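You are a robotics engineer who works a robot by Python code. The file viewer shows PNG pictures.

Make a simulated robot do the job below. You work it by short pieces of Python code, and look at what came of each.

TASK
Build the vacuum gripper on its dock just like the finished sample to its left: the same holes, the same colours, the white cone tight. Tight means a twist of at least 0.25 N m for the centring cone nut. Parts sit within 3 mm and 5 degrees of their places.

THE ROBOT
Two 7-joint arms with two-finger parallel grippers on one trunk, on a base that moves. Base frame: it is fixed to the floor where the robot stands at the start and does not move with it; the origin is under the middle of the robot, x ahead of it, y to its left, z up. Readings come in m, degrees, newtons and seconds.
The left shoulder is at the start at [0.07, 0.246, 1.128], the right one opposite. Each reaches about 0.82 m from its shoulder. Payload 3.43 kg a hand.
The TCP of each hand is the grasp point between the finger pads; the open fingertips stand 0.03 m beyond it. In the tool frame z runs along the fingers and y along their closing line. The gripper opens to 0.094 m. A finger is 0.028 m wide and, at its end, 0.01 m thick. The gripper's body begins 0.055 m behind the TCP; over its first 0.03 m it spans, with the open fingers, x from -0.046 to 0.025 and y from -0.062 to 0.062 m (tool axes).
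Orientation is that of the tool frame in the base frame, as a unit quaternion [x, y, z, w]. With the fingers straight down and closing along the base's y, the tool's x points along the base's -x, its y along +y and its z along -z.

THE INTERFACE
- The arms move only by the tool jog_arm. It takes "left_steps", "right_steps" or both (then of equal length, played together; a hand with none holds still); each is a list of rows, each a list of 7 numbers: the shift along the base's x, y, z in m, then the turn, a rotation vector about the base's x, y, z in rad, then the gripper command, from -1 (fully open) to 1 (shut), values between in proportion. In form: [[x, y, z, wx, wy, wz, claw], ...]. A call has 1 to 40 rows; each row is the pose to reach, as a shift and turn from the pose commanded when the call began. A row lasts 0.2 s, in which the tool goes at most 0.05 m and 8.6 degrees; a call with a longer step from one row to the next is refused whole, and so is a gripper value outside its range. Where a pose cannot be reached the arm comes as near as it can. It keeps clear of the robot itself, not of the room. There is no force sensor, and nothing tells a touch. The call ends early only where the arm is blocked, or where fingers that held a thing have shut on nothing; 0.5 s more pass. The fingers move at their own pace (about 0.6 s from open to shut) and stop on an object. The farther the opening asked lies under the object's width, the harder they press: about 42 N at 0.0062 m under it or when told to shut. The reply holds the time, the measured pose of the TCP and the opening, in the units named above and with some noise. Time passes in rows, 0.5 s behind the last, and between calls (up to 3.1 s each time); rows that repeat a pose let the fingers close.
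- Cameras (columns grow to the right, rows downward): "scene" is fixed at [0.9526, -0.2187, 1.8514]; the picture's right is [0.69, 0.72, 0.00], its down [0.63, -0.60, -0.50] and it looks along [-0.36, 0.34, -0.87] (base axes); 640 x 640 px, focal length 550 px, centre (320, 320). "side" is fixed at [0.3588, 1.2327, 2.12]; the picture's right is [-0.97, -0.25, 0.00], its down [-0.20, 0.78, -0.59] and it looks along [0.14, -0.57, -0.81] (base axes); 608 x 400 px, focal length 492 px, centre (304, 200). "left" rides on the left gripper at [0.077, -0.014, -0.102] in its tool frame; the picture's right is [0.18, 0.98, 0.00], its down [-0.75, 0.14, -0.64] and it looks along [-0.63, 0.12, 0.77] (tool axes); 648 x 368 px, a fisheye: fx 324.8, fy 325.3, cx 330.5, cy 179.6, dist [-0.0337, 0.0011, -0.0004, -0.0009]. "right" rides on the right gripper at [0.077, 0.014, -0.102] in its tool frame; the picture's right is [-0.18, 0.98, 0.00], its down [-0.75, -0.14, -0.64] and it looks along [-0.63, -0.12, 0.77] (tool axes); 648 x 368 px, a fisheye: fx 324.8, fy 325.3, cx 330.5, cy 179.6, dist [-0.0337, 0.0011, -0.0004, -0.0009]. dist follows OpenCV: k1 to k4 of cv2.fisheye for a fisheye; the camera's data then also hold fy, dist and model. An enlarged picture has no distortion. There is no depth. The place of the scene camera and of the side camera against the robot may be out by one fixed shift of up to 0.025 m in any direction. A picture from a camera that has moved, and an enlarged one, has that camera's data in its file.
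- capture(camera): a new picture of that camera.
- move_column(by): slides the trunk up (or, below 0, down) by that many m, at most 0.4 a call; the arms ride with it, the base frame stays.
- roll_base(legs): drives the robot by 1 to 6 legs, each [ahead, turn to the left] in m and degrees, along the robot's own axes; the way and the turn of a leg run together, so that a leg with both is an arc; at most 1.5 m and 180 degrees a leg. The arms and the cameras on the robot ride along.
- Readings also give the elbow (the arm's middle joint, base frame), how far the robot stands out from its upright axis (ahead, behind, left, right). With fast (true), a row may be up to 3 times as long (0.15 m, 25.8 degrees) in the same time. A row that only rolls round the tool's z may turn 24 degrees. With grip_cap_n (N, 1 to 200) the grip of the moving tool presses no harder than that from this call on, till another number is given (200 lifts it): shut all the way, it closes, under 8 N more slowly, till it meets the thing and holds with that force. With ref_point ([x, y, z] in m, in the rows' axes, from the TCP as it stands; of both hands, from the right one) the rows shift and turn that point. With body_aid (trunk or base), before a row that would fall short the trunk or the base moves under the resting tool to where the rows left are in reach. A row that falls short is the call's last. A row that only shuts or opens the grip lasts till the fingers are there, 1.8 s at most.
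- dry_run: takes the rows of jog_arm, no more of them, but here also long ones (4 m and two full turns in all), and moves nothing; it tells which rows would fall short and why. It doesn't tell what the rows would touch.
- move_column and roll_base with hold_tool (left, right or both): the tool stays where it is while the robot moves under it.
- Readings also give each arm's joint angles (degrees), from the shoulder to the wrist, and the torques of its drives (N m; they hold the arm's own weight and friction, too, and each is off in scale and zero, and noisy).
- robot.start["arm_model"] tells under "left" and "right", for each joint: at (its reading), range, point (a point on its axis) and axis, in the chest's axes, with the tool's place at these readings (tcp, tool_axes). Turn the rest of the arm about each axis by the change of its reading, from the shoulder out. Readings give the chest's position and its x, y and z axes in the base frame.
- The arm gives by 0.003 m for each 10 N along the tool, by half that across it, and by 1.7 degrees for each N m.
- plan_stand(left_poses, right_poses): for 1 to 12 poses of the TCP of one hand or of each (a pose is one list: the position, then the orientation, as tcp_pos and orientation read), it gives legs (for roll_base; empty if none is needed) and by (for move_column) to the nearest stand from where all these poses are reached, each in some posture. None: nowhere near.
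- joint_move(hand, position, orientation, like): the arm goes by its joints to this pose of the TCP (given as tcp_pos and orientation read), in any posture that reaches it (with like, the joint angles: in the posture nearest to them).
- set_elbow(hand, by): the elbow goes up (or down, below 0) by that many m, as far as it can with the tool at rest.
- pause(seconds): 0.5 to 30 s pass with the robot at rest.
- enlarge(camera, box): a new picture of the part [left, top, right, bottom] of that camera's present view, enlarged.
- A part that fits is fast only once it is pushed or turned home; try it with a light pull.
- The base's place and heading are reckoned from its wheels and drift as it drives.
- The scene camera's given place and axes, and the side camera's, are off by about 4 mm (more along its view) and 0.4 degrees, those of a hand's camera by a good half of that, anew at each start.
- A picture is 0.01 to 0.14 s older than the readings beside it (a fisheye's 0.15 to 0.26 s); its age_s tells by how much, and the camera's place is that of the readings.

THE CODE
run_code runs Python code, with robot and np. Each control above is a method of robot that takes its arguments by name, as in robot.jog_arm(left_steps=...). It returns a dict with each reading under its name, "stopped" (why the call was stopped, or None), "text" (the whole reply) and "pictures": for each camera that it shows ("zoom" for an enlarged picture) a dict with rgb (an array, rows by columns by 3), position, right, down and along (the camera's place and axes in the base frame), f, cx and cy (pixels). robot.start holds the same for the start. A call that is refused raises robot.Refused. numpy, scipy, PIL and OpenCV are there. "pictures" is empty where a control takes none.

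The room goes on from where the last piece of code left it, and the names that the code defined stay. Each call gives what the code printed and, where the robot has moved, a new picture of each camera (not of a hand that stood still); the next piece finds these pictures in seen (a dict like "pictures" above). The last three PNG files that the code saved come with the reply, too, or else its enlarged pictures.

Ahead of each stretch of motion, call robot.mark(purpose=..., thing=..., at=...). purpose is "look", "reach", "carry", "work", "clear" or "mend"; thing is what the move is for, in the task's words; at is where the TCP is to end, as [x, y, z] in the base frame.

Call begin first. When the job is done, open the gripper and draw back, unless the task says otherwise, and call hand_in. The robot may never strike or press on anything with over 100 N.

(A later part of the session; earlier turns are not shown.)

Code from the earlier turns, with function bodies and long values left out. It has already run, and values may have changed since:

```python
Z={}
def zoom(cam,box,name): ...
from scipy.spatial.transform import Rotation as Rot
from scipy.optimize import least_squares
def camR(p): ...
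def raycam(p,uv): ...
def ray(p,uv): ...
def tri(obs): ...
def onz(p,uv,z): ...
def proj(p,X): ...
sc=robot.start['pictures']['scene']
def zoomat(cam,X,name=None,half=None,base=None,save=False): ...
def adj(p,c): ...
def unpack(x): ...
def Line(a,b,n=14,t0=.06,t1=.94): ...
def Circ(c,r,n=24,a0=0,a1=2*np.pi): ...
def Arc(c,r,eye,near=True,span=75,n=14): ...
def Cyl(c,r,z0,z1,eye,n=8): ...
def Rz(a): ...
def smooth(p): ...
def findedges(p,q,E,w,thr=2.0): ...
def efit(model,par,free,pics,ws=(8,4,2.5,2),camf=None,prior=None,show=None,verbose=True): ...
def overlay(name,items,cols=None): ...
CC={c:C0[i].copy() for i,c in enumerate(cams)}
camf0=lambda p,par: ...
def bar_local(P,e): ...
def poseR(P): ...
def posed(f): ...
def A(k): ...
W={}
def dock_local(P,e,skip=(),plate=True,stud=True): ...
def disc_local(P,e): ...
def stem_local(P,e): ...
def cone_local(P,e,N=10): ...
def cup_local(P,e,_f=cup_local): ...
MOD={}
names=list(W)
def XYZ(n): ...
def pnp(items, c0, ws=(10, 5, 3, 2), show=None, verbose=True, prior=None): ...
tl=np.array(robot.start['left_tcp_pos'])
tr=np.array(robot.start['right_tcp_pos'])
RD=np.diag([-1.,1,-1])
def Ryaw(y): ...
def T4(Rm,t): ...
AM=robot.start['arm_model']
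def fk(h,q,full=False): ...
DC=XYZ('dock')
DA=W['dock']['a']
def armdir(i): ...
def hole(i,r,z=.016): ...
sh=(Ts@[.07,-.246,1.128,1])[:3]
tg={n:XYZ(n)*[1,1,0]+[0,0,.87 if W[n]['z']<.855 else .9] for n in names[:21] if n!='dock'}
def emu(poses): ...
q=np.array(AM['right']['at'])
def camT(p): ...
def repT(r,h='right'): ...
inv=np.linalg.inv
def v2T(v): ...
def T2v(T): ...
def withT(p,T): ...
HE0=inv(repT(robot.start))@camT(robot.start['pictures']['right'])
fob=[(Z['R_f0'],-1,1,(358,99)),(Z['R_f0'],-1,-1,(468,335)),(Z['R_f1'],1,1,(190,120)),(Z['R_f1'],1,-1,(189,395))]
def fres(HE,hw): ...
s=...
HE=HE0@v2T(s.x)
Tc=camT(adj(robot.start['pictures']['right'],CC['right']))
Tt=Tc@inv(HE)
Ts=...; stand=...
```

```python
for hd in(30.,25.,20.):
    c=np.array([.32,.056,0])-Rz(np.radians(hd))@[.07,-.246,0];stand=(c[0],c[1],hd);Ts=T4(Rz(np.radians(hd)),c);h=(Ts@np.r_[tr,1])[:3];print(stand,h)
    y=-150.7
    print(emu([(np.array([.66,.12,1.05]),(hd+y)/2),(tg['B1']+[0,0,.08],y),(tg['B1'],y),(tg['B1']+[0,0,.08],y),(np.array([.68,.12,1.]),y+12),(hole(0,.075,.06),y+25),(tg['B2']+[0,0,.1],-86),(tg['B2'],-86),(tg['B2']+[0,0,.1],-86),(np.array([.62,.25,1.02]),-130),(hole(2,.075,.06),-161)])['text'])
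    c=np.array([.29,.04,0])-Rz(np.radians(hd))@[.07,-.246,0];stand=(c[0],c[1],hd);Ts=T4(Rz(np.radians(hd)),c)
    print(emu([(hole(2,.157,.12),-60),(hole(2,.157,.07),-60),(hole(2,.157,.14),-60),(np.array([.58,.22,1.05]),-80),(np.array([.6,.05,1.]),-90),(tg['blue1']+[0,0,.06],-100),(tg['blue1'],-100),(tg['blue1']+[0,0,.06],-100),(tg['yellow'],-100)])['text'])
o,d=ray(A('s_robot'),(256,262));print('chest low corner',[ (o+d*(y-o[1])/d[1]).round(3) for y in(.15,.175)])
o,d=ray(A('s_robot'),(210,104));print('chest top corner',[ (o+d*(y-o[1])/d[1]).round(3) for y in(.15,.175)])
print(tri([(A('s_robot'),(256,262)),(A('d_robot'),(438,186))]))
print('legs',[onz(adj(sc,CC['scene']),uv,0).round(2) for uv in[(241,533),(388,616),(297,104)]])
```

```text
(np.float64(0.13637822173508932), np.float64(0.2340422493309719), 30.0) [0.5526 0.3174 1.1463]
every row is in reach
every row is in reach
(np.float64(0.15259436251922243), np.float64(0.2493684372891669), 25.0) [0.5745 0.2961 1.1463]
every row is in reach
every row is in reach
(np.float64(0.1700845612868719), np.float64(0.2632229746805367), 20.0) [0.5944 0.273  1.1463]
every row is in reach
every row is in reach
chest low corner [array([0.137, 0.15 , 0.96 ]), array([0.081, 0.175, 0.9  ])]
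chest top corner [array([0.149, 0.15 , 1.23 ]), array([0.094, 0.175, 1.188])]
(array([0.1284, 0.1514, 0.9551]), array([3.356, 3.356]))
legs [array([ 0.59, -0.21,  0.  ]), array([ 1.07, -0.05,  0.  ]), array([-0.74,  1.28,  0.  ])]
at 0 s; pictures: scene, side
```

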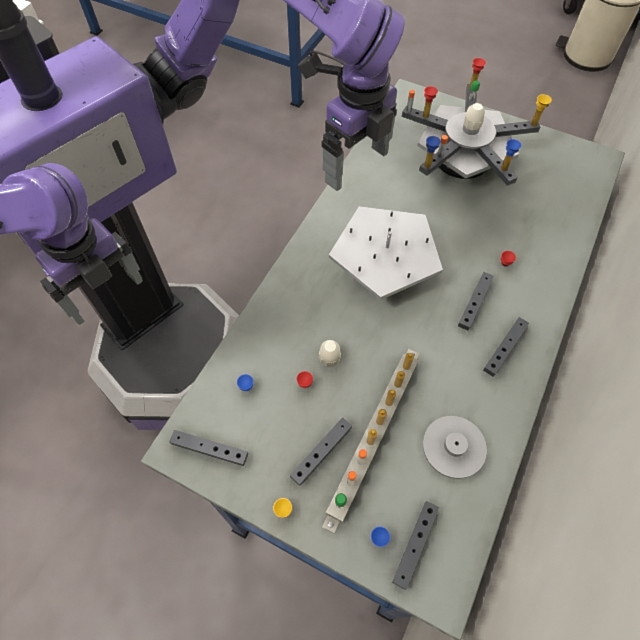

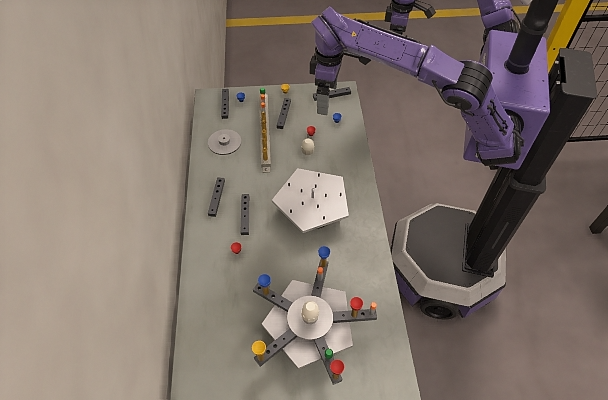

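```python
robot.mark(purpose='reach',thing='the arms of the vacuum gripper',at=[.553,.317,1.146])
r=robot.roll_base(legs=[[0,60.3],[.272,0],[0,-30]])
print(r['text']);LAST=r
```

```text
time_s: 6.4
left_tcp_pos: [0.4923, 0.7237, 1.2373]
left_orientation: [-0.243, 0.97, 0.0, 0.001]
left_width: 0.0939
left_joint angles: [154.9, 17.0, 21.0, 65.2, 15.6, -117.0, 50.1]
left_joint torques: [17.74, -1.58, 2.78, -5.53, 0.29, -0.02, 0.14]
left_elbow: [0.1786, 0.6143, 1.3698]
right_tcp_pos: [0.5614, 0.3012, 1.1455]
right_orientation: [-0.242, 0.97, 0.0, 0.0]
right_width: 0.0939
right_joint angles: [146.1, 40.3, 63.2, 110.4, 97.3, 108.9, -155.3]
right_joint torques: [11.0, -1.22, 5.31, -4.16, -0.05, 0.07, 0.04]
right_elbow: [0.5259, -0.034, 1.3196]
trunk travel left (down, up): [-0.708, 0.132]
robot x, y, heading: [0.141, 0.2334, 28.0]
stands out: [0.601, 0.272, 0.388, 0.488]
chest position: [0.1425, 0.2308, 1.1294]
chest axes: [[0.8822, 0.4708, -0.0001], [-0.4708, 0.8822, 0.0005], [0.0003, -0.0004, 1.0]]
at 6 s; pictures: scene, right, left, side
```

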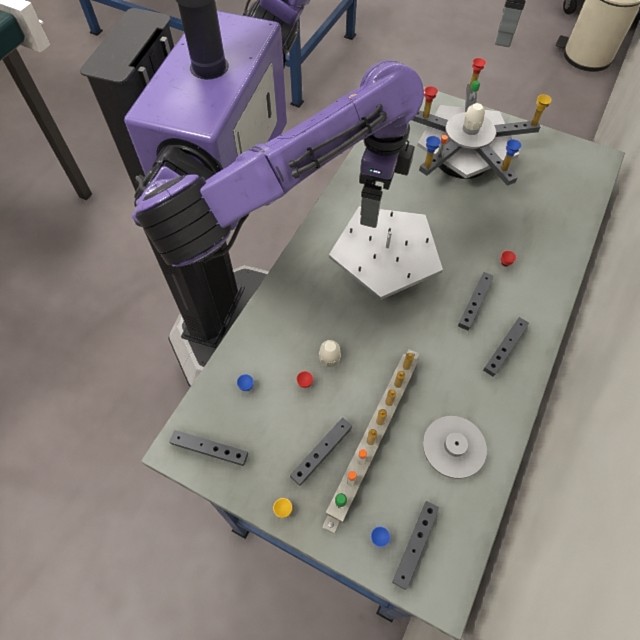

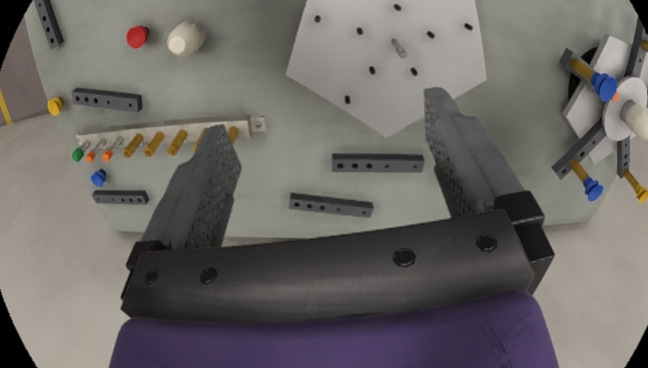

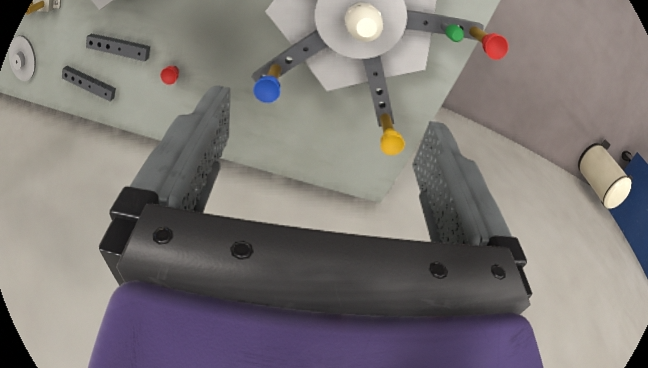

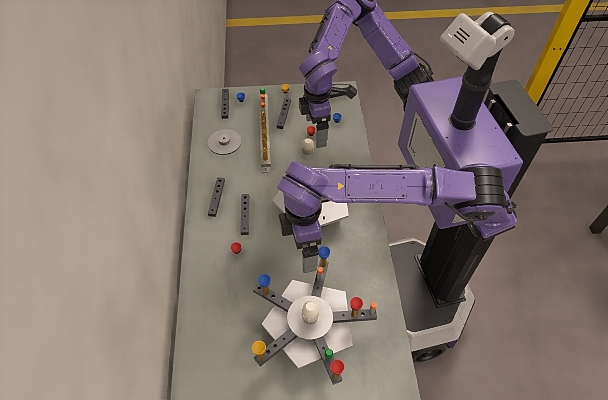

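```python
BOX={}
def boxes_of(n):
    if n[0]=='B': return [((-.059,-.012,-.016),(.085,.012,0))]
    if n=='dock': return [((-.1,-.11,-.07),(.1,.11,-.0005))]
    if n=='disc': return [((-.058,-.03,0),(.058,.03,.006)),((-.03,-.058,0),(.03,.058,.006)),((-.05,-.05,0),(.05,.05,.006)),((-.02,-.02,0),(.02,.02,.022))]
    if n=='cone': return [((-.021,-.021,0),(.021,.021,.048))]
    if n[:2] in('st','or'): return [((-.008,-.008,0),(.008,.008,.053))]
    if n=='green': return [((-.01,-.01,0),(.01,.01,.048))]
    return [((-.016,-.016,.012),(.016,.016,.026)),((-.009,-.009,0),(.009,.009,.012))]
def WT(P): return T4(poseR(P),[P['x'],P['y'],P['z']])
def hit(eye,X,T,lo,hi):
    Ti=inv(T);o=Ti[:3,:3]@eye+Ti[:3,3];d=X@Ti[:3,:3].T+Ti[:3,3]-o;d[np.abs(d)<1e-12]=1e-12
    a=(np.array(lo)-o)/d;b=(np.array(hi)-o)/d;t0=np.minimum(a,b).max(1);t1=np.maximum(a,b).min(1)
    return (t0<t1)&(t0<.995)&(t1>0)
def handboxes(w): return [((-.0155,w/2-.0015,0),(.0155,w/2+.012,.032)),((-.0155,-w/2-.012,0),(.0155,-w/2+.0015,.032)),((-.017,w/2-.003,-.07),(.017,w/2+.021,.01)),((-.017,-w/2-.021,-.07),(.017,-w/2+.003,.01)),((-.047,-.06,-.25),(.026,.06,-.053))]
ST=dict(T=None,w=.094,held=None)
def visible(n,eye,X):
    v=np.ones(len(X),bool)
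    for lo,hi in handboxes(ST['w']): v&=~hit(eye,X,ST['T'],lo,hi)
    for m in W:
        if m!=n:
            for lo,hi in boxes_of(m): v&=~hit(eye,X,WT(W[m]),lo,hi)
    return v
def vedges(n,eye):
    E=MOD[n](W[n],eye);return E[visible(n,eye,E[:,0])]
def inimg(q,X,m=4):
    uv=proj(q,X);H,Wd=q['rgb'].shape[:2];return (uv[:,0]>m)&(uv[:,0]<Wd-m)&(uv[:,1]>m)&(uv[:,1]<H-m)&((X-q['position'])@q['along']>0.02)
def campnp(pics,Es,T0,ws,sig=(.005,.02),verbose=False):
    ks=['c%d'%i for i in range(6)]
    for p,E in zip(pics,Es):p['_E']=E
    f=lambda P:T0@v2T(np.array([P[k] for k in ks]))
    r=efit(lambda P,e,p:p['_E'],dict.fromkeys(ks,0.),ks,pics,ws=ws,camf=lambda p,P:withT(p,f(P)),prior={k:(0,sig[i//3]) for i,k in enumerate(ks)},verbose=verbose)
    return f(r),r
def zbox(cam,q,X,pad=8,minh=30):
    uv=proj(q,X);lo=uv.min(0)-pad;hi=uv.max(0)+pad;c=(lo+hi)/2;h=np.maximum((hi-lo)/2,minh);H,Wd=q['rgb'].shape[:2]
    p=robot.enlarge(camera=cam,box=[int(max(0,c[0]-h[0])),int(max(0,c[1]-h[1])),int(min(Wd,c[0]+h[0])),int(min(H,c[1]+h[1]))])['pictures']['zoom'];p['cam']=cam;return p
HEn=HE0.copy();HEn[:3,3]=[.077,.014,-.102]
G=np.eye(4);LOG=[];STAND=1
def locate(coarse=(3,2),nmax=6,show='loc',skip=(),Tg=None,quiet=False):
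    raw=robot.capture(camera='right')['pictures']['right'];Crep=camT(raw)
    Tc=G@Crep@inv(HEn)@HE if Tg is None else Tg@HE
    def upd():
        ST['T']=Tc@inv(HE)
        if ST['held']: setpose(ST['held'],ST['T']@ST['rel'])
    upd();ST['w']=LAST['right_width']
    def cand():
        q=withT(raw,Tc);out={}
        for n in W:
            if n==ST['held'] or n in skip: continue
            E=vedges(n,Tc[:3,3])
            if len(E):
                uv=proj(q,E[:,0]);E=E[inimg(q,E[:,0])&(np.hypot(uv[:,0]-330,uv[:,1]-180)<300)]
            if len(E)>=25: out[n]=E
        return out
    c=cand()
    if coarse: Tc,_=campnp([raw],[np.concatenate(list(c.values()))],Tc,coarse,sig=(.005,.02) if coarse[0]>3 else (.0003,.001));upd();c=cand()
    ns=sorted(c,key=lambda n:np.linalg.norm(c[n][:,0].mean(0)-Tc[:3,3])/len(c[n])**.35)[:nmax]
    pics=[zbox('right',withT(raw,Tc),c[n][:,0],minh=45) for n in ns]
    Tc,r=campnp(pics,[c[n] for n in ns],Tc,(12,7,4,2.5,2));upd()
    out=[]
    for n,p,(e,nn,ok) in zip(ns,pics,r['_ob']):
        d=((proj(withT(p,Tc),p['_E'][:,0])-e)*nn).sum(1)[ok];out.append('%s %.2f(%d/%d)'%(n,np.median(np.abs(d)) if len(d) else 9,(np.abs(d)<1).sum(),len(ok)))
    if show: overlay(show,[(p,proj(withT(p,Tc),p['_E'][:,0])) for p in pics])
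    ST.update(Tc=Tc,raw=raw,Crep=Crep)
    if not quiet: print('loc',' '.join(out));print(' tcp',fmt(ST['T']))
    return Tc
def setpose(n,T):
    a=np.arctan2(T[1,0],T[0,0]);v=Rot.from_matrix(Rz(a).T@T[:3,:3]).as_rotvec();W[n].update(x=T[0,3],y=T[1,3],z=T[2,3],a=a+v[2],rx=v[0],ry=v[1])
def yawof(T): return np.degrees(np.arctan2(-T[1,0],-T[0,0]))
def fmt(T): return '%s yaw %.2f zaxis tilt deg %s'%(T[:3,3].round(5),yawof(T),np.degrees(T[:2,2]).round(2))
locate(coarse=(8,6,4,3,2),nmax=8);print(fmt(repT(LAST)))
```

```text
loc dock 0.16(257/278) B4 0.31(204/208) cone 0.17(92/112) B5 0.17(204/208) B2 0.13(208/208) sb1 0.08(65/65) st2 0.16(85/96) red1 0.17(78/78)
 tcp [0.5591 0.3039 1.1465] yaw 28.14 zaxis tilt deg [0.08 0.19]
[0.5614 0.3012 1.1455] yaw 28.02 zaxis tilt deg [0. 0.]
at 6 s; pictures: loc.png
```

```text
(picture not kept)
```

```python
CMD=repT(LAST);CMD[:3,:3]=Ryaw(yawof(CMD));CW=.094
def flatG(Tm,Tr):
    Rm=Rz(np.radians(yawof(Tm)-yawof(Tr)));return T4(Rm,Tm[:3,3]-Rm@Tr[:3,3])
G=flatG(ST['T'],CMD)
def log(tag=''): LOG.append(dict(stand=STAND,cmd=CMD.copy(),rep=repT(LAST),Crep=ST['Crep'].copy(),Tc=ST['Tc'].copy(),tag=tag,q=LAST['right_joint angles']))
log('start')
claw=lambda w:float(np.clip(1-2*w/.094,-1,1))
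def plan(Tt,via=(),w=None,dyaw=None,rot=(0,1),wspan=(0,.7),v=.04,nmin=1):
    # Tt and via are in the commanded frame
    P=np.array([CMD[:3,3],*via,Tt[:3,3]])
    for _ in range(4 if len(P)>2 else 0):
        Q=np.stack([.75*P[:-1]+.25*P[1:],.25*P[:-1]+.75*P[1:]],1).reshape(-1,3);P=np.vstack([P[0],Q[1:-1],P[-1]])
    L=np.r_[0,np.cumsum(np.linalg.norm(np.diff(P,axis=0),axis=1)+1e-9)];u=np.linspace(0,1,401)
    pos=lambda u:np.stack([np.interp(u*L[-1],L,P[:,k]) for k in range(3)],-1)
    d0=(yawof(Tt)-yawof(CMD)+180)%360-180
    dy=d0 if dyaw is None else d0+360*np.round((dyaw-d0)/360)
    rest=Rot.from_matrix(Tt[:3,:3]@(Rz(np.radians(dy))@CMD[:3,:3]).T).as_rotvec()
    fr=lambda u:np.clip((u-rot[0])/(rot[1]-rot[0]),0,1)
    c=np.r_[0,np.cumsum(np.maximum(np.diff(u)*L[-1]/v,np.diff(fr(u))*np.hypot(dy,np.degrees(np.linalg.norm(rest)))/8.))]
    n=nmin
    while True:
        k=np.arange(n);sp=np.minimum(1,np.minimum(.4+.35*k,.3+.3*(n-1-k)))
        if sp.sum()>=c[-1]:break
        n+=1
    U=np.interp(np.cumsum(sp)/sp.sum()*c[-1],c,u);w1=CW if w is None else w
    return [list(pos(x)-CMD[:3,3])+list((Rot.from_rotvec(rest*fr(x))*Rot.from_rotvec([0,0,np.radians(dy)*fr(x)])).as_rotvec())+[claw(CW+(w1-CW)*np.clip((x-wspan[0])/(wspan[1]-wspan[0]),0,1))] for x in U]
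def send(rows,dry=False,**kw):
    global CMD,CW,LAST
    rows=[[float(a) for a in r] for r in rows]
    if dry:
        t=robot.dry_run(right_steps=rows)['text']
        if 'every row' not in t: raise RuntimeError(t)
    r=robot.jog_arm(right_steps=rows,**kw);LAST=r;e=rows[-1]
    CMD=T4(Rot.from_rotvec(e[3:6]).as_matrix()@CMD[:3,:3],CMD[:3,3]+e[:3]);CW=(1-e[6])/2*.094
    print('%d rows t=%.1f stopped=%s w=%.4f rep-cmd mm %s q %s tq %s'%(len(rows),r['time_s'],r['stopped'],r['right_width'],((np.array(r['right_tcp_pos'])-CMD[:3,3])*1000).round(1),r['right_joint angles'],r['right_joint torques']))
    if r['stopped']: print(r['text']);raise RuntimeError('stopped')
    return r
def toC(X): return (inv(G)@np.r_[X,1])[:3]
def mark(p,thing,X): robot.mark(purpose=p,thing=thing,at=[float(round(a,4)) for a in X])
def bargrasp(n,yaw0):
    a=W[n]['a'];y=np.degrees(a);y+=180*np.round((yaw0-y)/180)
    return T4(Ryaw(y),XYZ(n)+Rz(a)@[-.013,0,-.016+.0035+.03])
def up(T,dz): T=T.copy();T[2,3]+=dz;return T
Tg=bargrasp('B2',-86);Tc_=inv(G)@up(Tg,.035)
mark('reach','first arm of the vacuum gripper',toC(Tg[:3,3]))
send(plan(Tc_,via=[Tc_[:3,3]+[-.01,.01,.11]],w=.046,rot=(0,.8)),dry=True)
locate(show=None);log();print(fmt(up(Tg,.035)))
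```

```text
19 rows t=10.9 stopped=None w=0.0450 rep-cmd mm [-1.3 -0.5 -0.3] q [142.4, 89.2, 31.9, 103.6, 58.0, 101.5, -83.4] tq [8.86, -9.01, 7.57, 0.86, -0.13, 0.01, 0.11]
loc st1 0.48(68/86) B2 0.29(170/182) or2 0.55(69/80) red1 0.22(78/78) or1 0.44(35/43) blue2 0.14(77/78)
 tcp [0.7526 0.0141 0.9062] yaw -85.85 zaxis tilt deg [0.15 0.1 ]
[0.7498 0.0124 0.9065] yaw -85.97 zaxis tilt deg [0. 0.]
at 11 s; pictures: scene, right, side, 189_zoom.png, 190_zoom.png, 191_zoom.png
```

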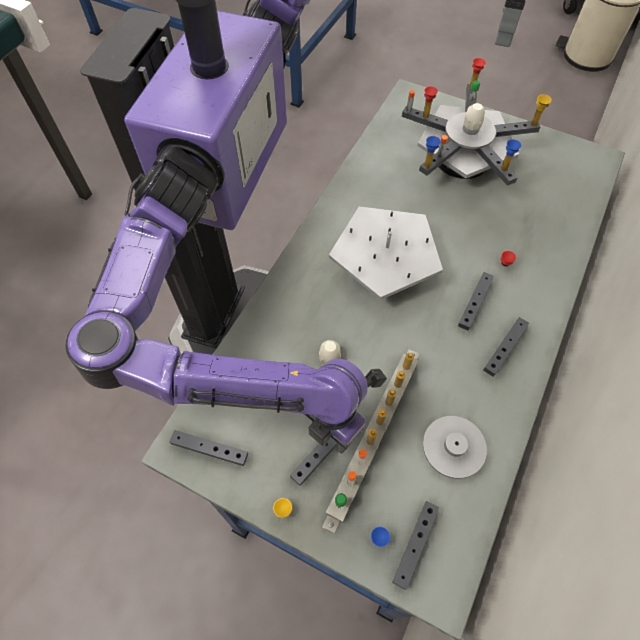

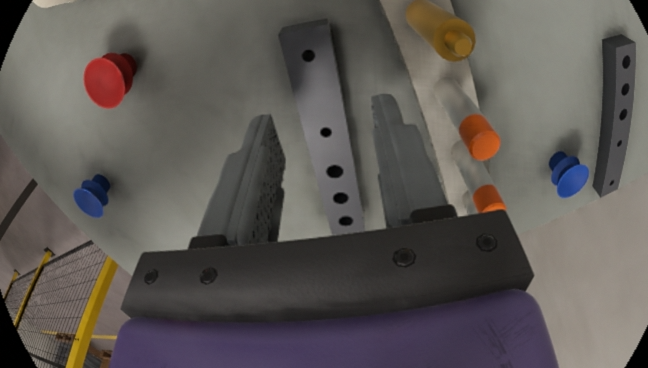

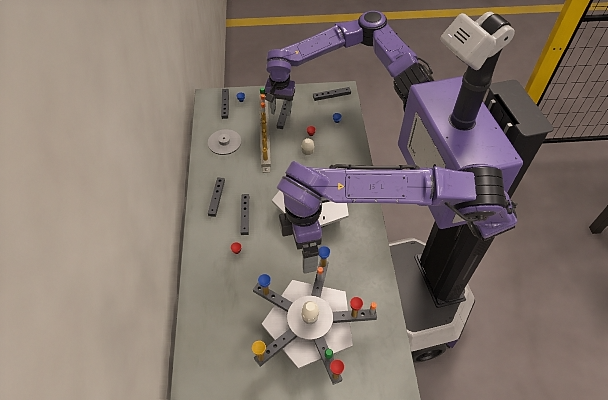

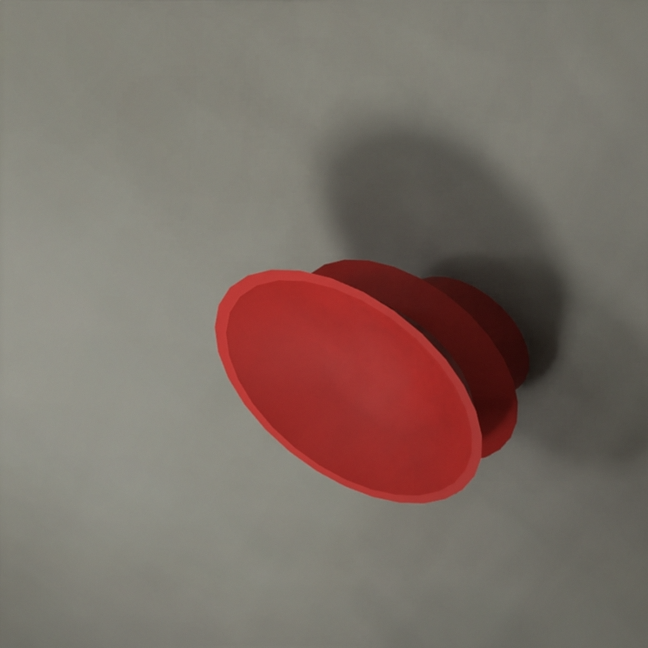

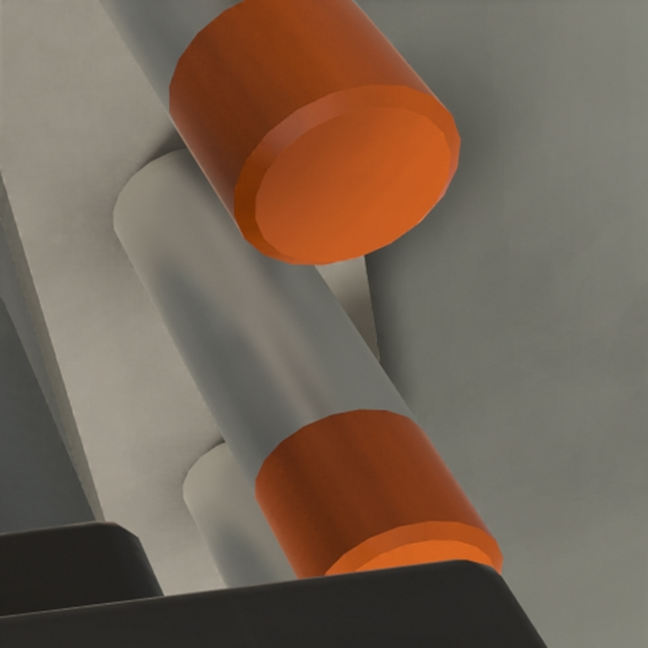

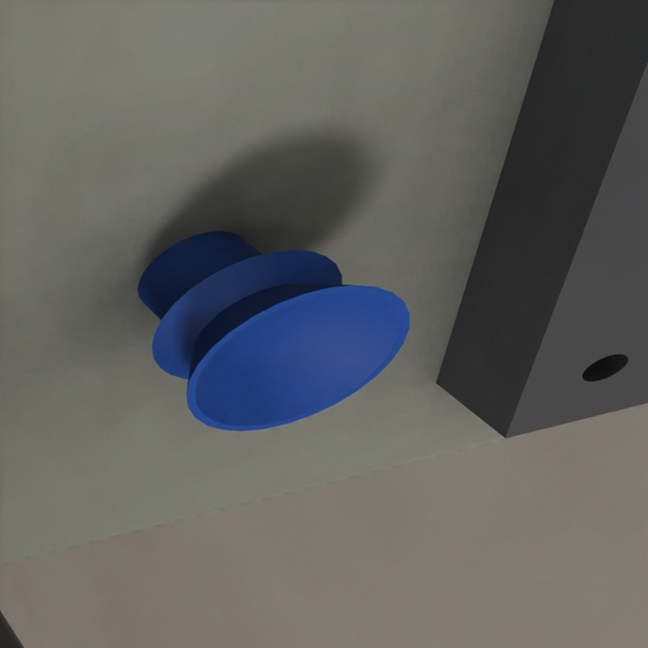

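```python
def rel_target(Tm,tilt=False):
    # commanded pose that brings the measured tool to map pose Tm
    Rg=G[:3,:3];T=CMD.copy();T[:3,3]+=Rg.T@(Tm[:3,3]-ST['T'][:3,3])
    dR=Rg.T@Tm[:3,:3]@ST['T'][:3,:3].T@Rg if tilt else Rz(np.radians(yawof(Tm)-yawof(ST['T'])))
    T[:3,:3]=dR@CMD[:3,:3];return T
def grasp(Tm,cap=200,tilt=False):
    T=rel_target(Tm,tilt);d=CMD[2,3]-T[2,3]
    rows=plan(T,via=[T[:3,3]+[0,0,d*.6]],rot=(0,.5),v=.025);rows.append(rows[-1][:6]+[1])
    return send(rows,grip_cap_n=cap)
def inhand(n,free=('x','y','z','a','rx','ry'),extra=(),show='hand',ws=(14,8,4,2.5,2),sig=None,quiet=False):
    # fit the held part in the hand camera (and in fixed cameras)
    Tc=ST['Tc'];q=withT(ST['raw'],Tc);E=MOD[n](W[n],Tc[:3,3]);X=E[:,0][visible(n,Tc[:3,3],E[:,0])&inimg(q,E[:,0])]
    pics=[withT(zbox('right',q,X,pad=15),Tc)]+[camf0(zoomat(c,XYZ(n),half=45),0) for c in extra]
    for p in pics: p['_v']=visible(n,p['position'],MOD[n](W[n],p['position'])[:,0]);p['_L']=(MOD[n](W[n],p['position'])[p['_v']]-XYZ(n))@poseR(W[n])
    m=lambda P,e,p:p['_L']@poseR(P).T+[P['x'],P['y'],P['z']]
    sg=dict(x=.003,y=.003,z=.003,a=.03,rx=.03,ry=.03);sg.update(sig or {})
    r=efit(m,W[n],list(free),pics,ws=ws,prior={k:(W[n][k],sg[k]) for k in free},show=show,verbose=not quiet)
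    W[n].update({k:r[k] for k in free});rel=inv(ST['T'])@WT(W[n])
    print(' in hand mm',(rel[:3,3]*1000).round(2),'axis deg',np.degrees(rel[:2,2]).round(2),'yaw',round(np.degrees(np.arctan2(rel[1,0],-rel[0,0])),2))
    return rel
grasp(Tg)
locate(show=None,skip=['B2']);log('grasp');ST['rel']=inhand('B2');ST['held']='B2'
```

```text
5 rows t=12.6 stopped=None w=0.0234 rep-cmd mm [ 0.1 -1.5  0.2] q [139.5, 88.9, 29.2, 103.2, 60.1, 94.2, -80.2] tq [9.0, -8.59, 7.48, 0.57, -0.19, -0.1, 0.06]
loc st1 0.70(2/87) or2 0.56(1/73) red1 2.43(2/78) blue2 0.16(78/78) blue1 0.19(5/78)
 tcp [0.7476 0.007  0.8724] yaw -84.48 zaxis tilt deg [-0.    0.14]
{'x': 0.74865, 'y': -0.00041, 'z': 0.85075, 'a': -1.46885, 'rx': -0.0758, 'ry': -0.5236} med 0.23 inl 29/37
 in hand mm [-7.58  0.38 21.63] axis deg [28.76  3.99] yaw 1.61
at 13 s; pictures: scene, right, side, hand.png
```

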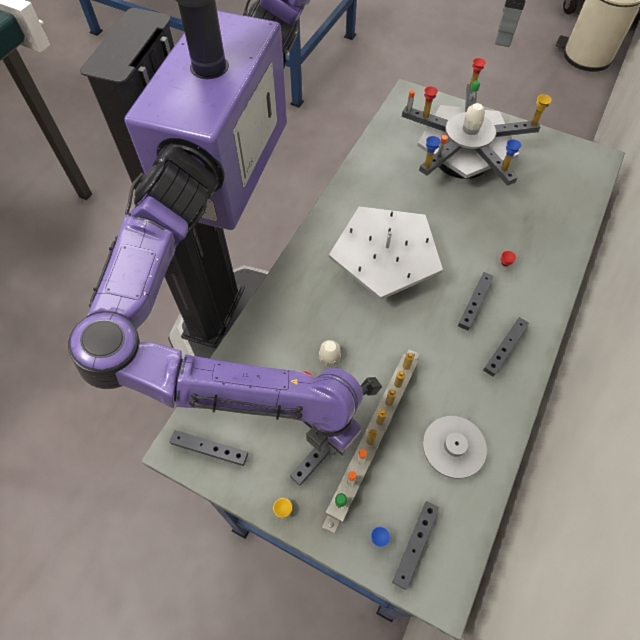

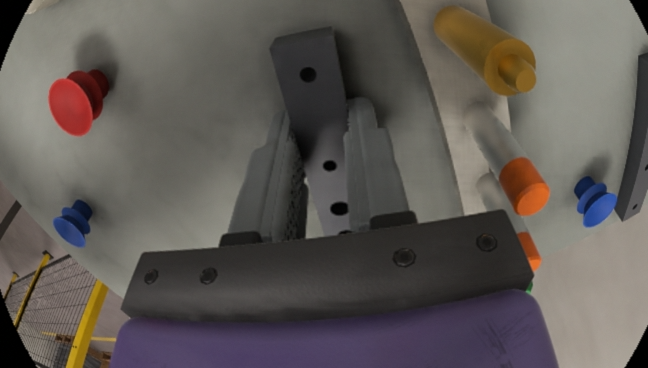

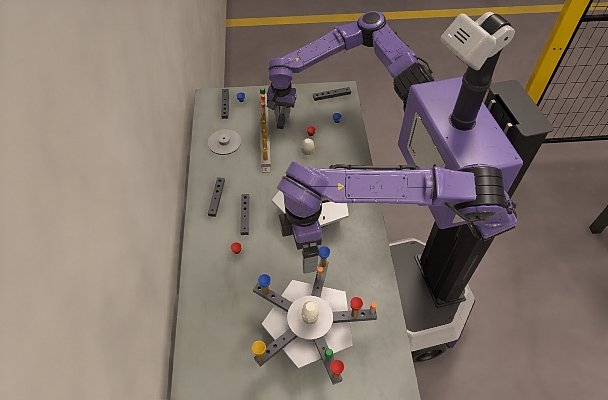

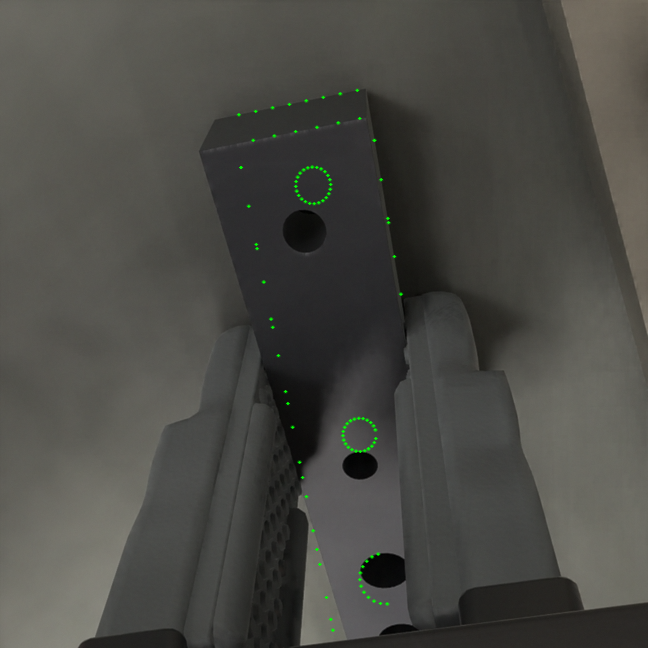

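```python
LOG.pop();ST['held']=None
W['B2'].update(x=.7507,y=-.0006,z=.854,a=np.radians(-85.97),rx=0.,ry=0.)
def guess():
    l=LOG[-1];Tm=l['Tc']@inv(HE);Rg=G[:3,:3]
    return T4(Rg@CMD[:3,:3]@l['cmd'][:3,:3].T@Rg.T@Tm[:3,:3],Tm[:3,3]+Rg@(CMD[:3,3]-l['cmd'][:3,3]))
def locate(nmax=6,show=None,skip=(),Tg=None,quiet=False,tag='',dolog=True,only=None):
    raw=robot.capture(camera='right')['pictures']['right'];Crep=camT(raw);ST['w']=LAST['right_width']
    T0=(guess() if Tg is None else Tg)@HE
    def cand(Tc):
        ST['T']=Tc@inv(HE)
        if ST['held']: setpose(ST['held'],ST['T']@ST['rel'])
        q=withT(raw,Tc);out={}
        for n in W:
            if n==ST['held'] or n in skip: continue
            E=vedges(n,Tc[:3,3])
            if len(E):
                uv=proj(q,E[:,0]);E=E[inimg(q,E[:,0])&(np.hypot(uv[:,0]-330,uv[:,1]-180)<300)]
            if len(E)>=20: out[n]=E
        return out
    E=np.concatenate(list(cand(T0).values()));best=None;rng=np.random.default_rng(0)
    for k in range(14):
        Ti=T0 if k<2 else T0@v2T(np.r_[rng.normal(0,.002,3),rng.normal(0,.003,3)])
        Tc,r=campnp([raw],[E],Ti,(3,2,1.5) if k==0 else (7,5,3,2,1.5),sig=(.003,.006))
        e,nn,ok=r['_ob'][0];sc_=((np.abs(((proj(withT(raw,Tc),E[:,0])-e)*nn).sum(1))<.6)&ok).sum()/max(1,ok.sum())*(ok.mean()**.3)
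        if best is None or sc_>best[0]: best=(sc_,Tc)
        if k>=1 and best[0]>.72: break
    Tc=best[1];c=cand(Tc)
    ns=sorted([n for n in c if only is None or n in only],key=lambda n:np.linalg.norm(c[n][:,0].mean(0)-Tc[:3,3])/len(c[n])**.35)[:nmax]
    pics=[zbox('right',withT(raw,Tc),c[n][:,0],minh=50) for n in ns]
    Tc,r=campnp(pics,[c[n] for n in ns],Tc,(8,5,3,2.5));cand(Tc)
    out=[];a=b=0
    for n,p,(e,nn,ok) in zip(ns,pics,r['_ob']):
        d=((proj(withT(p,Tc),p['_E'][:,0])-e)*nn).sum(1)[ok];out.append('%s %.2f(%d/%d)'%(n,np.median(np.abs(d)) if len(d) else 9,(np.abs(d)<1).sum(),len(ok)));a+=(np.abs(d)<1.2).sum();b+=len(ok)
    if show or a/b<.55: overlay(show or 'loc',[(p,proj(withT(p,Tc),p['_E'][:,0])) for p in pics])
    ST.update(Tc=Tc,raw=raw,Crep=Crep)
    if not quiet: print('loc %.2f'%best[0],' '.join(out));print(' tcp',fmt(ST['T']),'vs guess mm',((ST['T']-T0@inv(HE))[:3,3]*1000).round(2))
    if a/b<.55: raise RuntimeError('bad fit')
    if dolog: log(tag)
    return Tc
locate(skip=['B2'],tag='grasp');ST['rel']=inhand('B2');ST['held']='B2'
```

```text
loc 0.88 st1 0.44(77/96) or2 0.41(58/69) red1 0.16(77/78) blue2 0.10(77/78) blue1 0.11(78/78)
 tcp [0.7495 0.0109 0.8716] yaw -85.88 zaxis tilt deg [0.11 0.05] vs guess mm [-0.31 -1.41  0.07]
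{'x': 0.75008, 'y': -0.00061, 'z': 0.85413, 'a': -1.49959, 'rx': -0.00726, 'ry': 0.0032} med 0.29 inl 84/96
 in hand mm [-11.59  -0.26  17.43] axis deg [-0.14  0.53] yaw -0.04
at 13 s; pictures: hand.png
```

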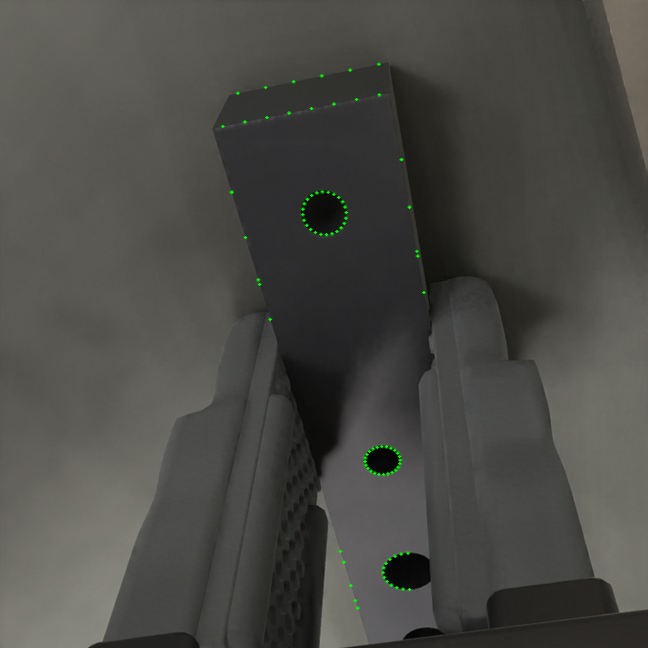

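```python
def barseat(i): return T4(Rz(DA+i*2*np.pi/5),hole(i,.085))
def level(T):
    return T4(Ryaw(yawof(T)),T[:3,3])
def carry(Tm,zc,lift=None,via=(),dyaw=None,rot=(.15,.9),w=None,wspan=(.2,.7),pre=()):
    T=inv(G)@Tm;a=CMD[:3,3].copy();b=T[:3,3].copy();a[2]=lift or zc;b[2]=zc
    rows=plan(T,via=[a,*[toC(v) for v in via],b],rot=rot,dyaw=dyaw,w=w,wspan=wspan)
    return send(rows,dry=True)
def err(n,Ts,pts):
    T=WT(W[n]);print(' part minus seat mm',[(((T-Ts)@np.r_[p,1])[:3]*1000).round(2).tolist() for p in pts],'tilt deg',np.degrees(T[:2,2]).round(2))
BP=[(-.045,0,-.016),(0,0,-.016)]
seat=barseat(2);Th=level(up(seat,.018)@inv(ST['rel']))
mark('carry','first arm of the vacuum gripper',toC(up(Th,-.018)[:3,3]))
carry(Th,1.025)
locate(show='loc',tag='hover');ST['rel']=inhand('B2');err('B2',seat,BP)
```

```text
17 rows t=16.6 stopped=None w=0.0234 rep-cmd mm [-1.1  0.2  1.6] q [118.5, 31.6, 68.5, 125.0, 82.4, 85.6, 70.9] tq [12.55, 0.31, 6.2, -1.59, -0.14, 0.02, 0.12]
loc 0.98 dock 0.11(100/102)
 tcp [0.4832 0.352  0.9622] yaw -161.65 zaxis tilt deg [-0.39  0.01] vs guess mm [-0.17 -0.74  3.04]
{'x': 0.47218, 'y': 0.34847, 'z': 0.94464, 'a': -2.81645, 'rx': -0.00988, 'ry': -0.00799} med 0.22 inl 82/97
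 in hand mm [-11.5   -0.12  17.65] axis deg [0.1  0.43] yaw 0.28
 part minus seat mm [[2.11, -0.12, 20.27], [2.15, -0.26, 20.63]] tilt deg [ 0.61 -0.39]
at 17 s; pictures: scene, right, side, loc.png, hand.png
```

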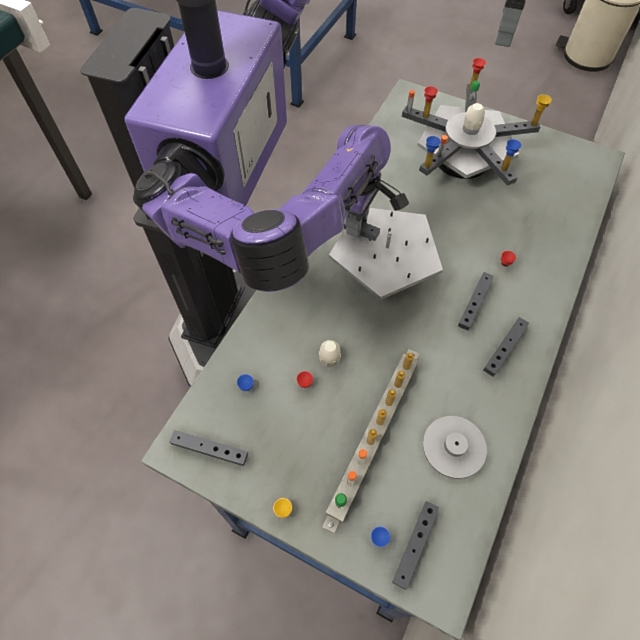

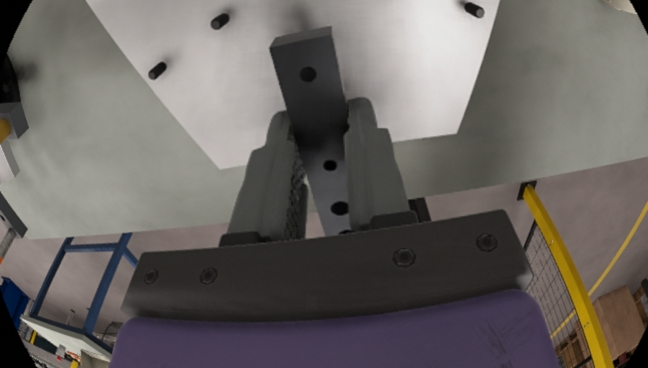

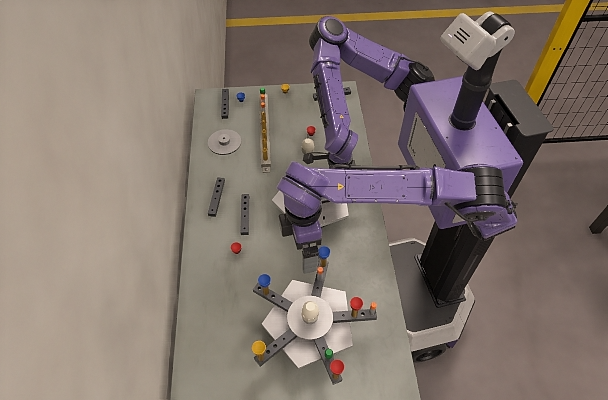

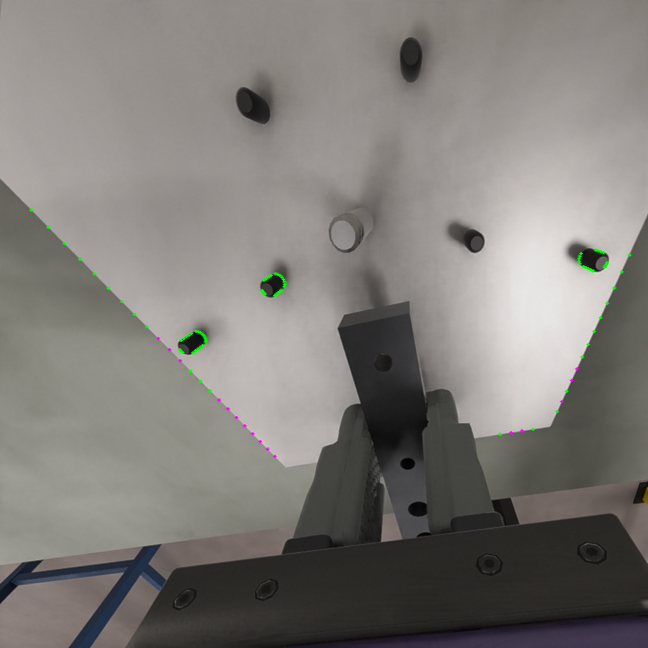

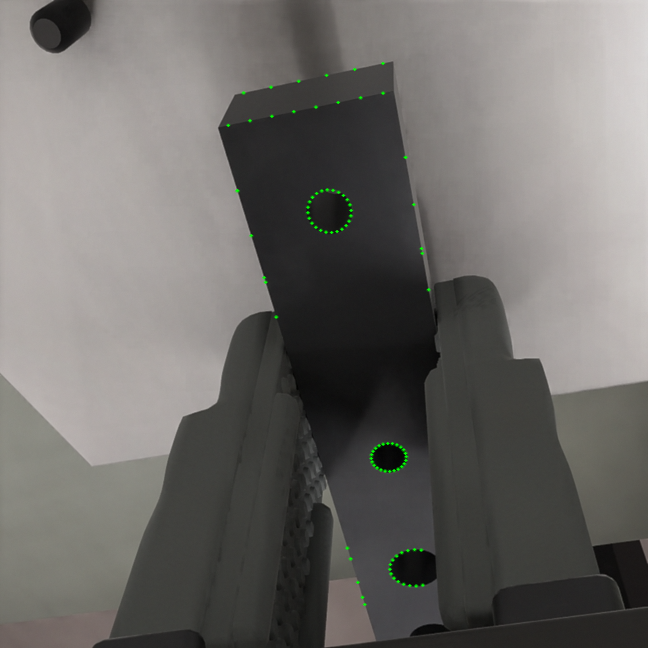

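```python
def refine(tiles=((110,0,290,150),(370,0,550,150),(200,0,460,110)),skip=(),show=None,rad=.35,relog=True,quiet=False):
    Tc=ST['Tc'];T0=ST['T'].copy();pics=[];Es=[]
    E=np.concatenate([vedges(n,Tc[:3,3]) for n in W if n!=ST['held'] and n not in skip and np.linalg.norm(XYZ(n)-Tc[:3,3])<rad])
    for b in tiles:
        p=robot.enlarge(camera='right',box=list(b))['pictures']['zoom'];p['cam']='right';e=E[inimg(withT(p,Tc),E[:,0],12)]
        if len(e)>5: pics.append(p);Es.append(e)
    Tc,r=campnp(pics,Es,Tc,(10,5,3,2.5));ST.update(Tc=Tc,T=Tc@inv(HE))
    if ST['held']: setpose(ST['held'],ST['T']@ST['rel'])
    if show: overlay(show,[(p,proj(withT(p,Tc),p['_E'][:,0])) for p in pics])
    if not quiet: print(' refine med %.2f n %d'%(r['_med'],sum(map(len,Es))),fmt(ST['T']),'moved mm',((ST['T']-T0)[:3,3]*1000).round(2))
    if relog: LOG[-1]['Tc']=Tc.copy()
refine(show='loc');ST['rel']=inhand('B2',show=None);err('B2',seat,BP)
print(camT(robot.capture(camera='right')['pictures']['right'])[:3,3],ST['Crep'][:3,3],LAST['right_orientation'],fmt(ST['Crep']@inv(HEn)),fmt(CMD))
def check(n,cams=('scene',),half=30,name='chk',others=()):
    it=[]
    for c in cams:
        p=zoomat(c,XYZ(n),half=half);q=camf0(p,0);it.append((p,proj(q,np.concatenate([vedges(m,q['position']) for m in(n,*others)])[:,0])))
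    overlay(name,it)
check('B2',half=40,others=['dock'])
```

```text
refine med 0.30 n 235 [0.483  0.3522 0.9624] yaw -161.63 zaxis tilt deg [-0.16 -0.13] moved mm [-0.26  0.21  0.14]
{'x': 0.47199, 'y': 0.34863, 'z': 0.94474, 'a': -2.81602, 'rx': -0.00711, 'ry': -0.00532} med 0.24 inl 82/97
 in hand mm [-11.49  -0.11  17.66] axis deg [0.11 0.48] yaw 0.29
 part minus seat mm [[1.97, 0.03, 20.49], [2.03, -0.13, 20.73]] tilt deg [ 0.42 -0.29]
[0.5595 0.3596 1.0619] [0.5595 0.3596 1.0619] [0.987, 0.16, 0.0, -0.001] [0.4818 0.3488 0.96  ] yaw -161.63 zaxis tilt deg [-0.11  0.09] [0.4834 0.3498 0.9584] yaw -161.64 zaxis tilt deg [0. 0.]
at 17 s; pictures: loc.png, chk.png
```

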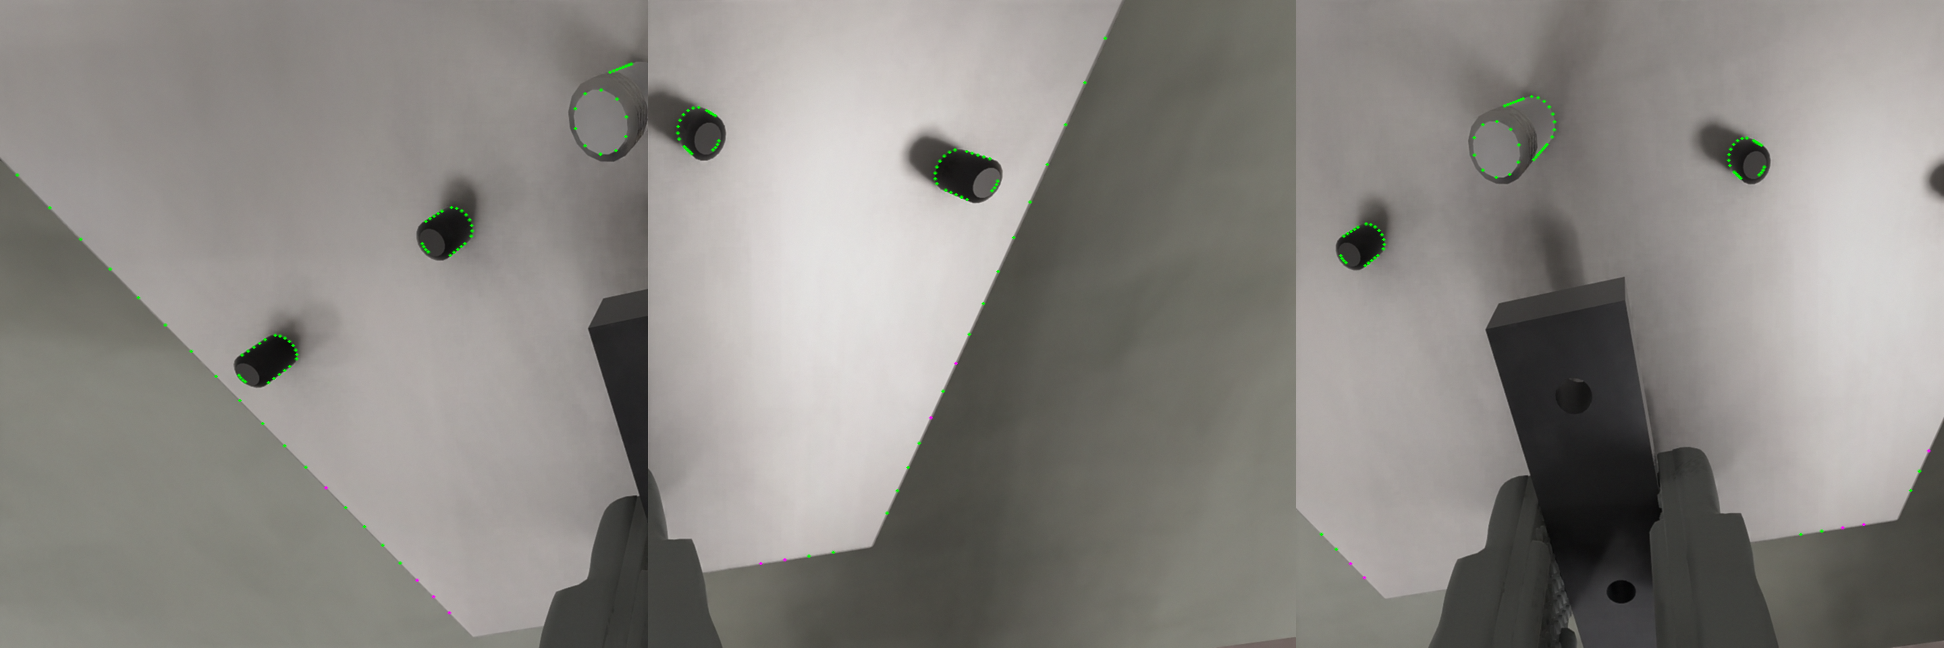

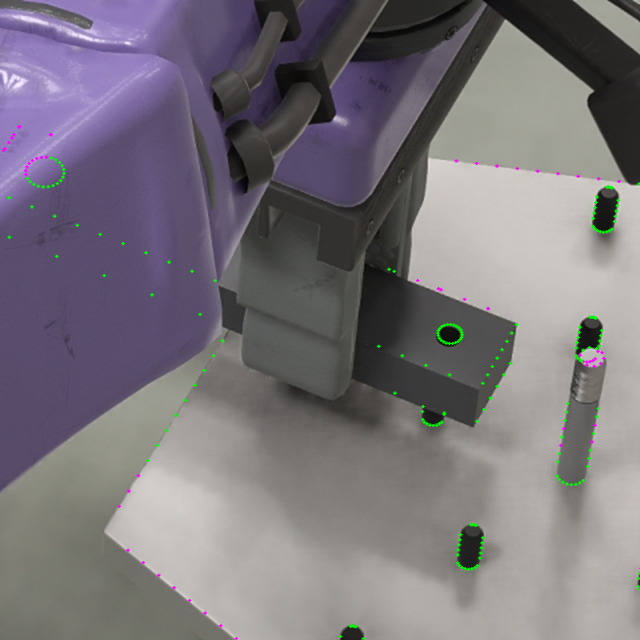

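```python
def dock_local(P,e):
    E=[]
    for i in range(5):
        a=i*2*np.pi/5;d=np.array([np.cos(a),np.sin(a),0])
        for r in(P['r0'],P['r1']):
            c=d*r;E+=[Cyl(c,P['rp'],.001,P['hp']-.002,e,5),Arc(c,P['rp'],e,True,70,8),Circ(c+[0,0,P['hp']],P['rt'],12)]
        v=lambda b:np.array([np.cos(b),np.sin(b),0])*P['R']
        E.append(Line(v(a-np.pi/5),v(a+np.pi/5),24))
    E+=[Cyl((0,0),P['rst'],.002,.03,e,8),Arc((0,0,0),P['rst'],e,True,70,8),Circ((0,0,P['hst']),P['rstt'],24)]
    return np.concatenate(E)
MOD['dock']=dock_model=posed(dock_local)
pp=[withT(robot.enlarge(camera='right',box=list(b))['pictures']['zoom'],ST['Tc']) for b in((110,0,290,150),(370,0,550,150),(200,0,460,110),(120,0,520,100))]
ks=['c%d'%i for i in range(6)]
for p in pp:p['_v']=visible('dock',p['position'],dock_model(W['dock'],p['position'])[:,0])
r=efit(lambda P,e,p:dock_model(P,e)[p['_v']],dict(W['dock'],rt=.002,**dict.fromkeys(ks,0.)),['rp','hp','rt','R','rst','hst','rstt']+ks,pp,ws=(5,3,2,2),camf=lambda p,P:withT(p,ST['Tc']@v2T(np.array([P[k] for k in ks]))))
W['dock'].update({k:r[k] for k in['rp','hp','rt','R','rst','hst','rstt']})
refine();err('B2',seat,BP)
def part_target(n,Ts,dz,pt=(0,0,0),useyaw=True):
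    T=WT(W[n]);dy=(np.arctan2(Ts[1,0],Ts[0,0])-W[n]['a']+np.pi)%(2*np.pi)-np.pi if useyaw else 0
    a=(T@np.r_[pt,1])[:3];b=(Ts@np.r_[pt,1])[:3]+[0,0,dz];Rm=Rz(dy)
    return rel_target(T4(Rm,b-Rm@a)@ST['T'])
BM=(-.0225,0,-.016)
T=part_target('B2',seat,.0148,BM);print((T-CMD)[:3,3])
send(plan(T,nmin=2))
locate(tag='near');refine();ST['rel']=inhand('B2');err('B2',seat,BP)
```

```text
{'rp': 0.00298, 'hp': 0.013, 'rt': 0.002, 'R': 0.12408, 'rst': 0.00392, 'hst': 0.04795, 'rstt': 0.00302, 'c0': 9e-05, 'c1': -0.0002, 'c2': 0.00019, 'c3': -6e-05, 'c4': -0.00026, 'c5': -0.00071} med 0.16 inl 538/571
 refine med 0.11 n 311 [0.483  0.3521 0.9621] yaw -161.61 zaxis tilt deg [-0.17 -0.1 ] moved mm [ 0.03 -0.05 -0.25]
 part minus seat mm [[1.99, 0.0, 20.24], [2.05, -0.17, 20.48]] tilt deg [ 0.43 -0.32]
[-0.002   0.0001 -0.0056]
2 rows t=17.3 stopped=None w=0.0234 rep-cmd mm [-1.  -0.7  1.1] q [117.9, 31.3, 68.1, 125.1, 81.8, 84.9, 71.8] tq [12.48, 0.34, 6.32, -1.47, -0.16, 0.01, 0.12]
loc 0.90 dock 0.13(115/123)
 tcp [0.4812 0.3525 0.9555] yaw -161.61 zaxis tilt deg [-0.3  -0.02] vs guess mm [ 0.24  0.22 -1.05]
 refine med 0.13 n 308 [0.4811 0.3525 0.9556] yaw -161.58 zaxis tilt deg [-0.2 -0.1] moved mm [-0.13  0.05  0.12]
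{'x': 0.47008, 'y': 0.34901, 'z': 0.93803, 'a': -2.81513, 'rx': -0.00636, 'ry': -0.00562} med 0.28 inl 84/99
 in hand mm [-11.48  -0.15  17.63] axis deg [0.1  0.39] yaw 0.28
 part minus seat mm [[0.05, 0.44, 13.77], [0.12, 0.25, 14.02]] tilt deg [ 0.42 -0.24]
at 17 s; pictures: scene, right, side, hand.png
```

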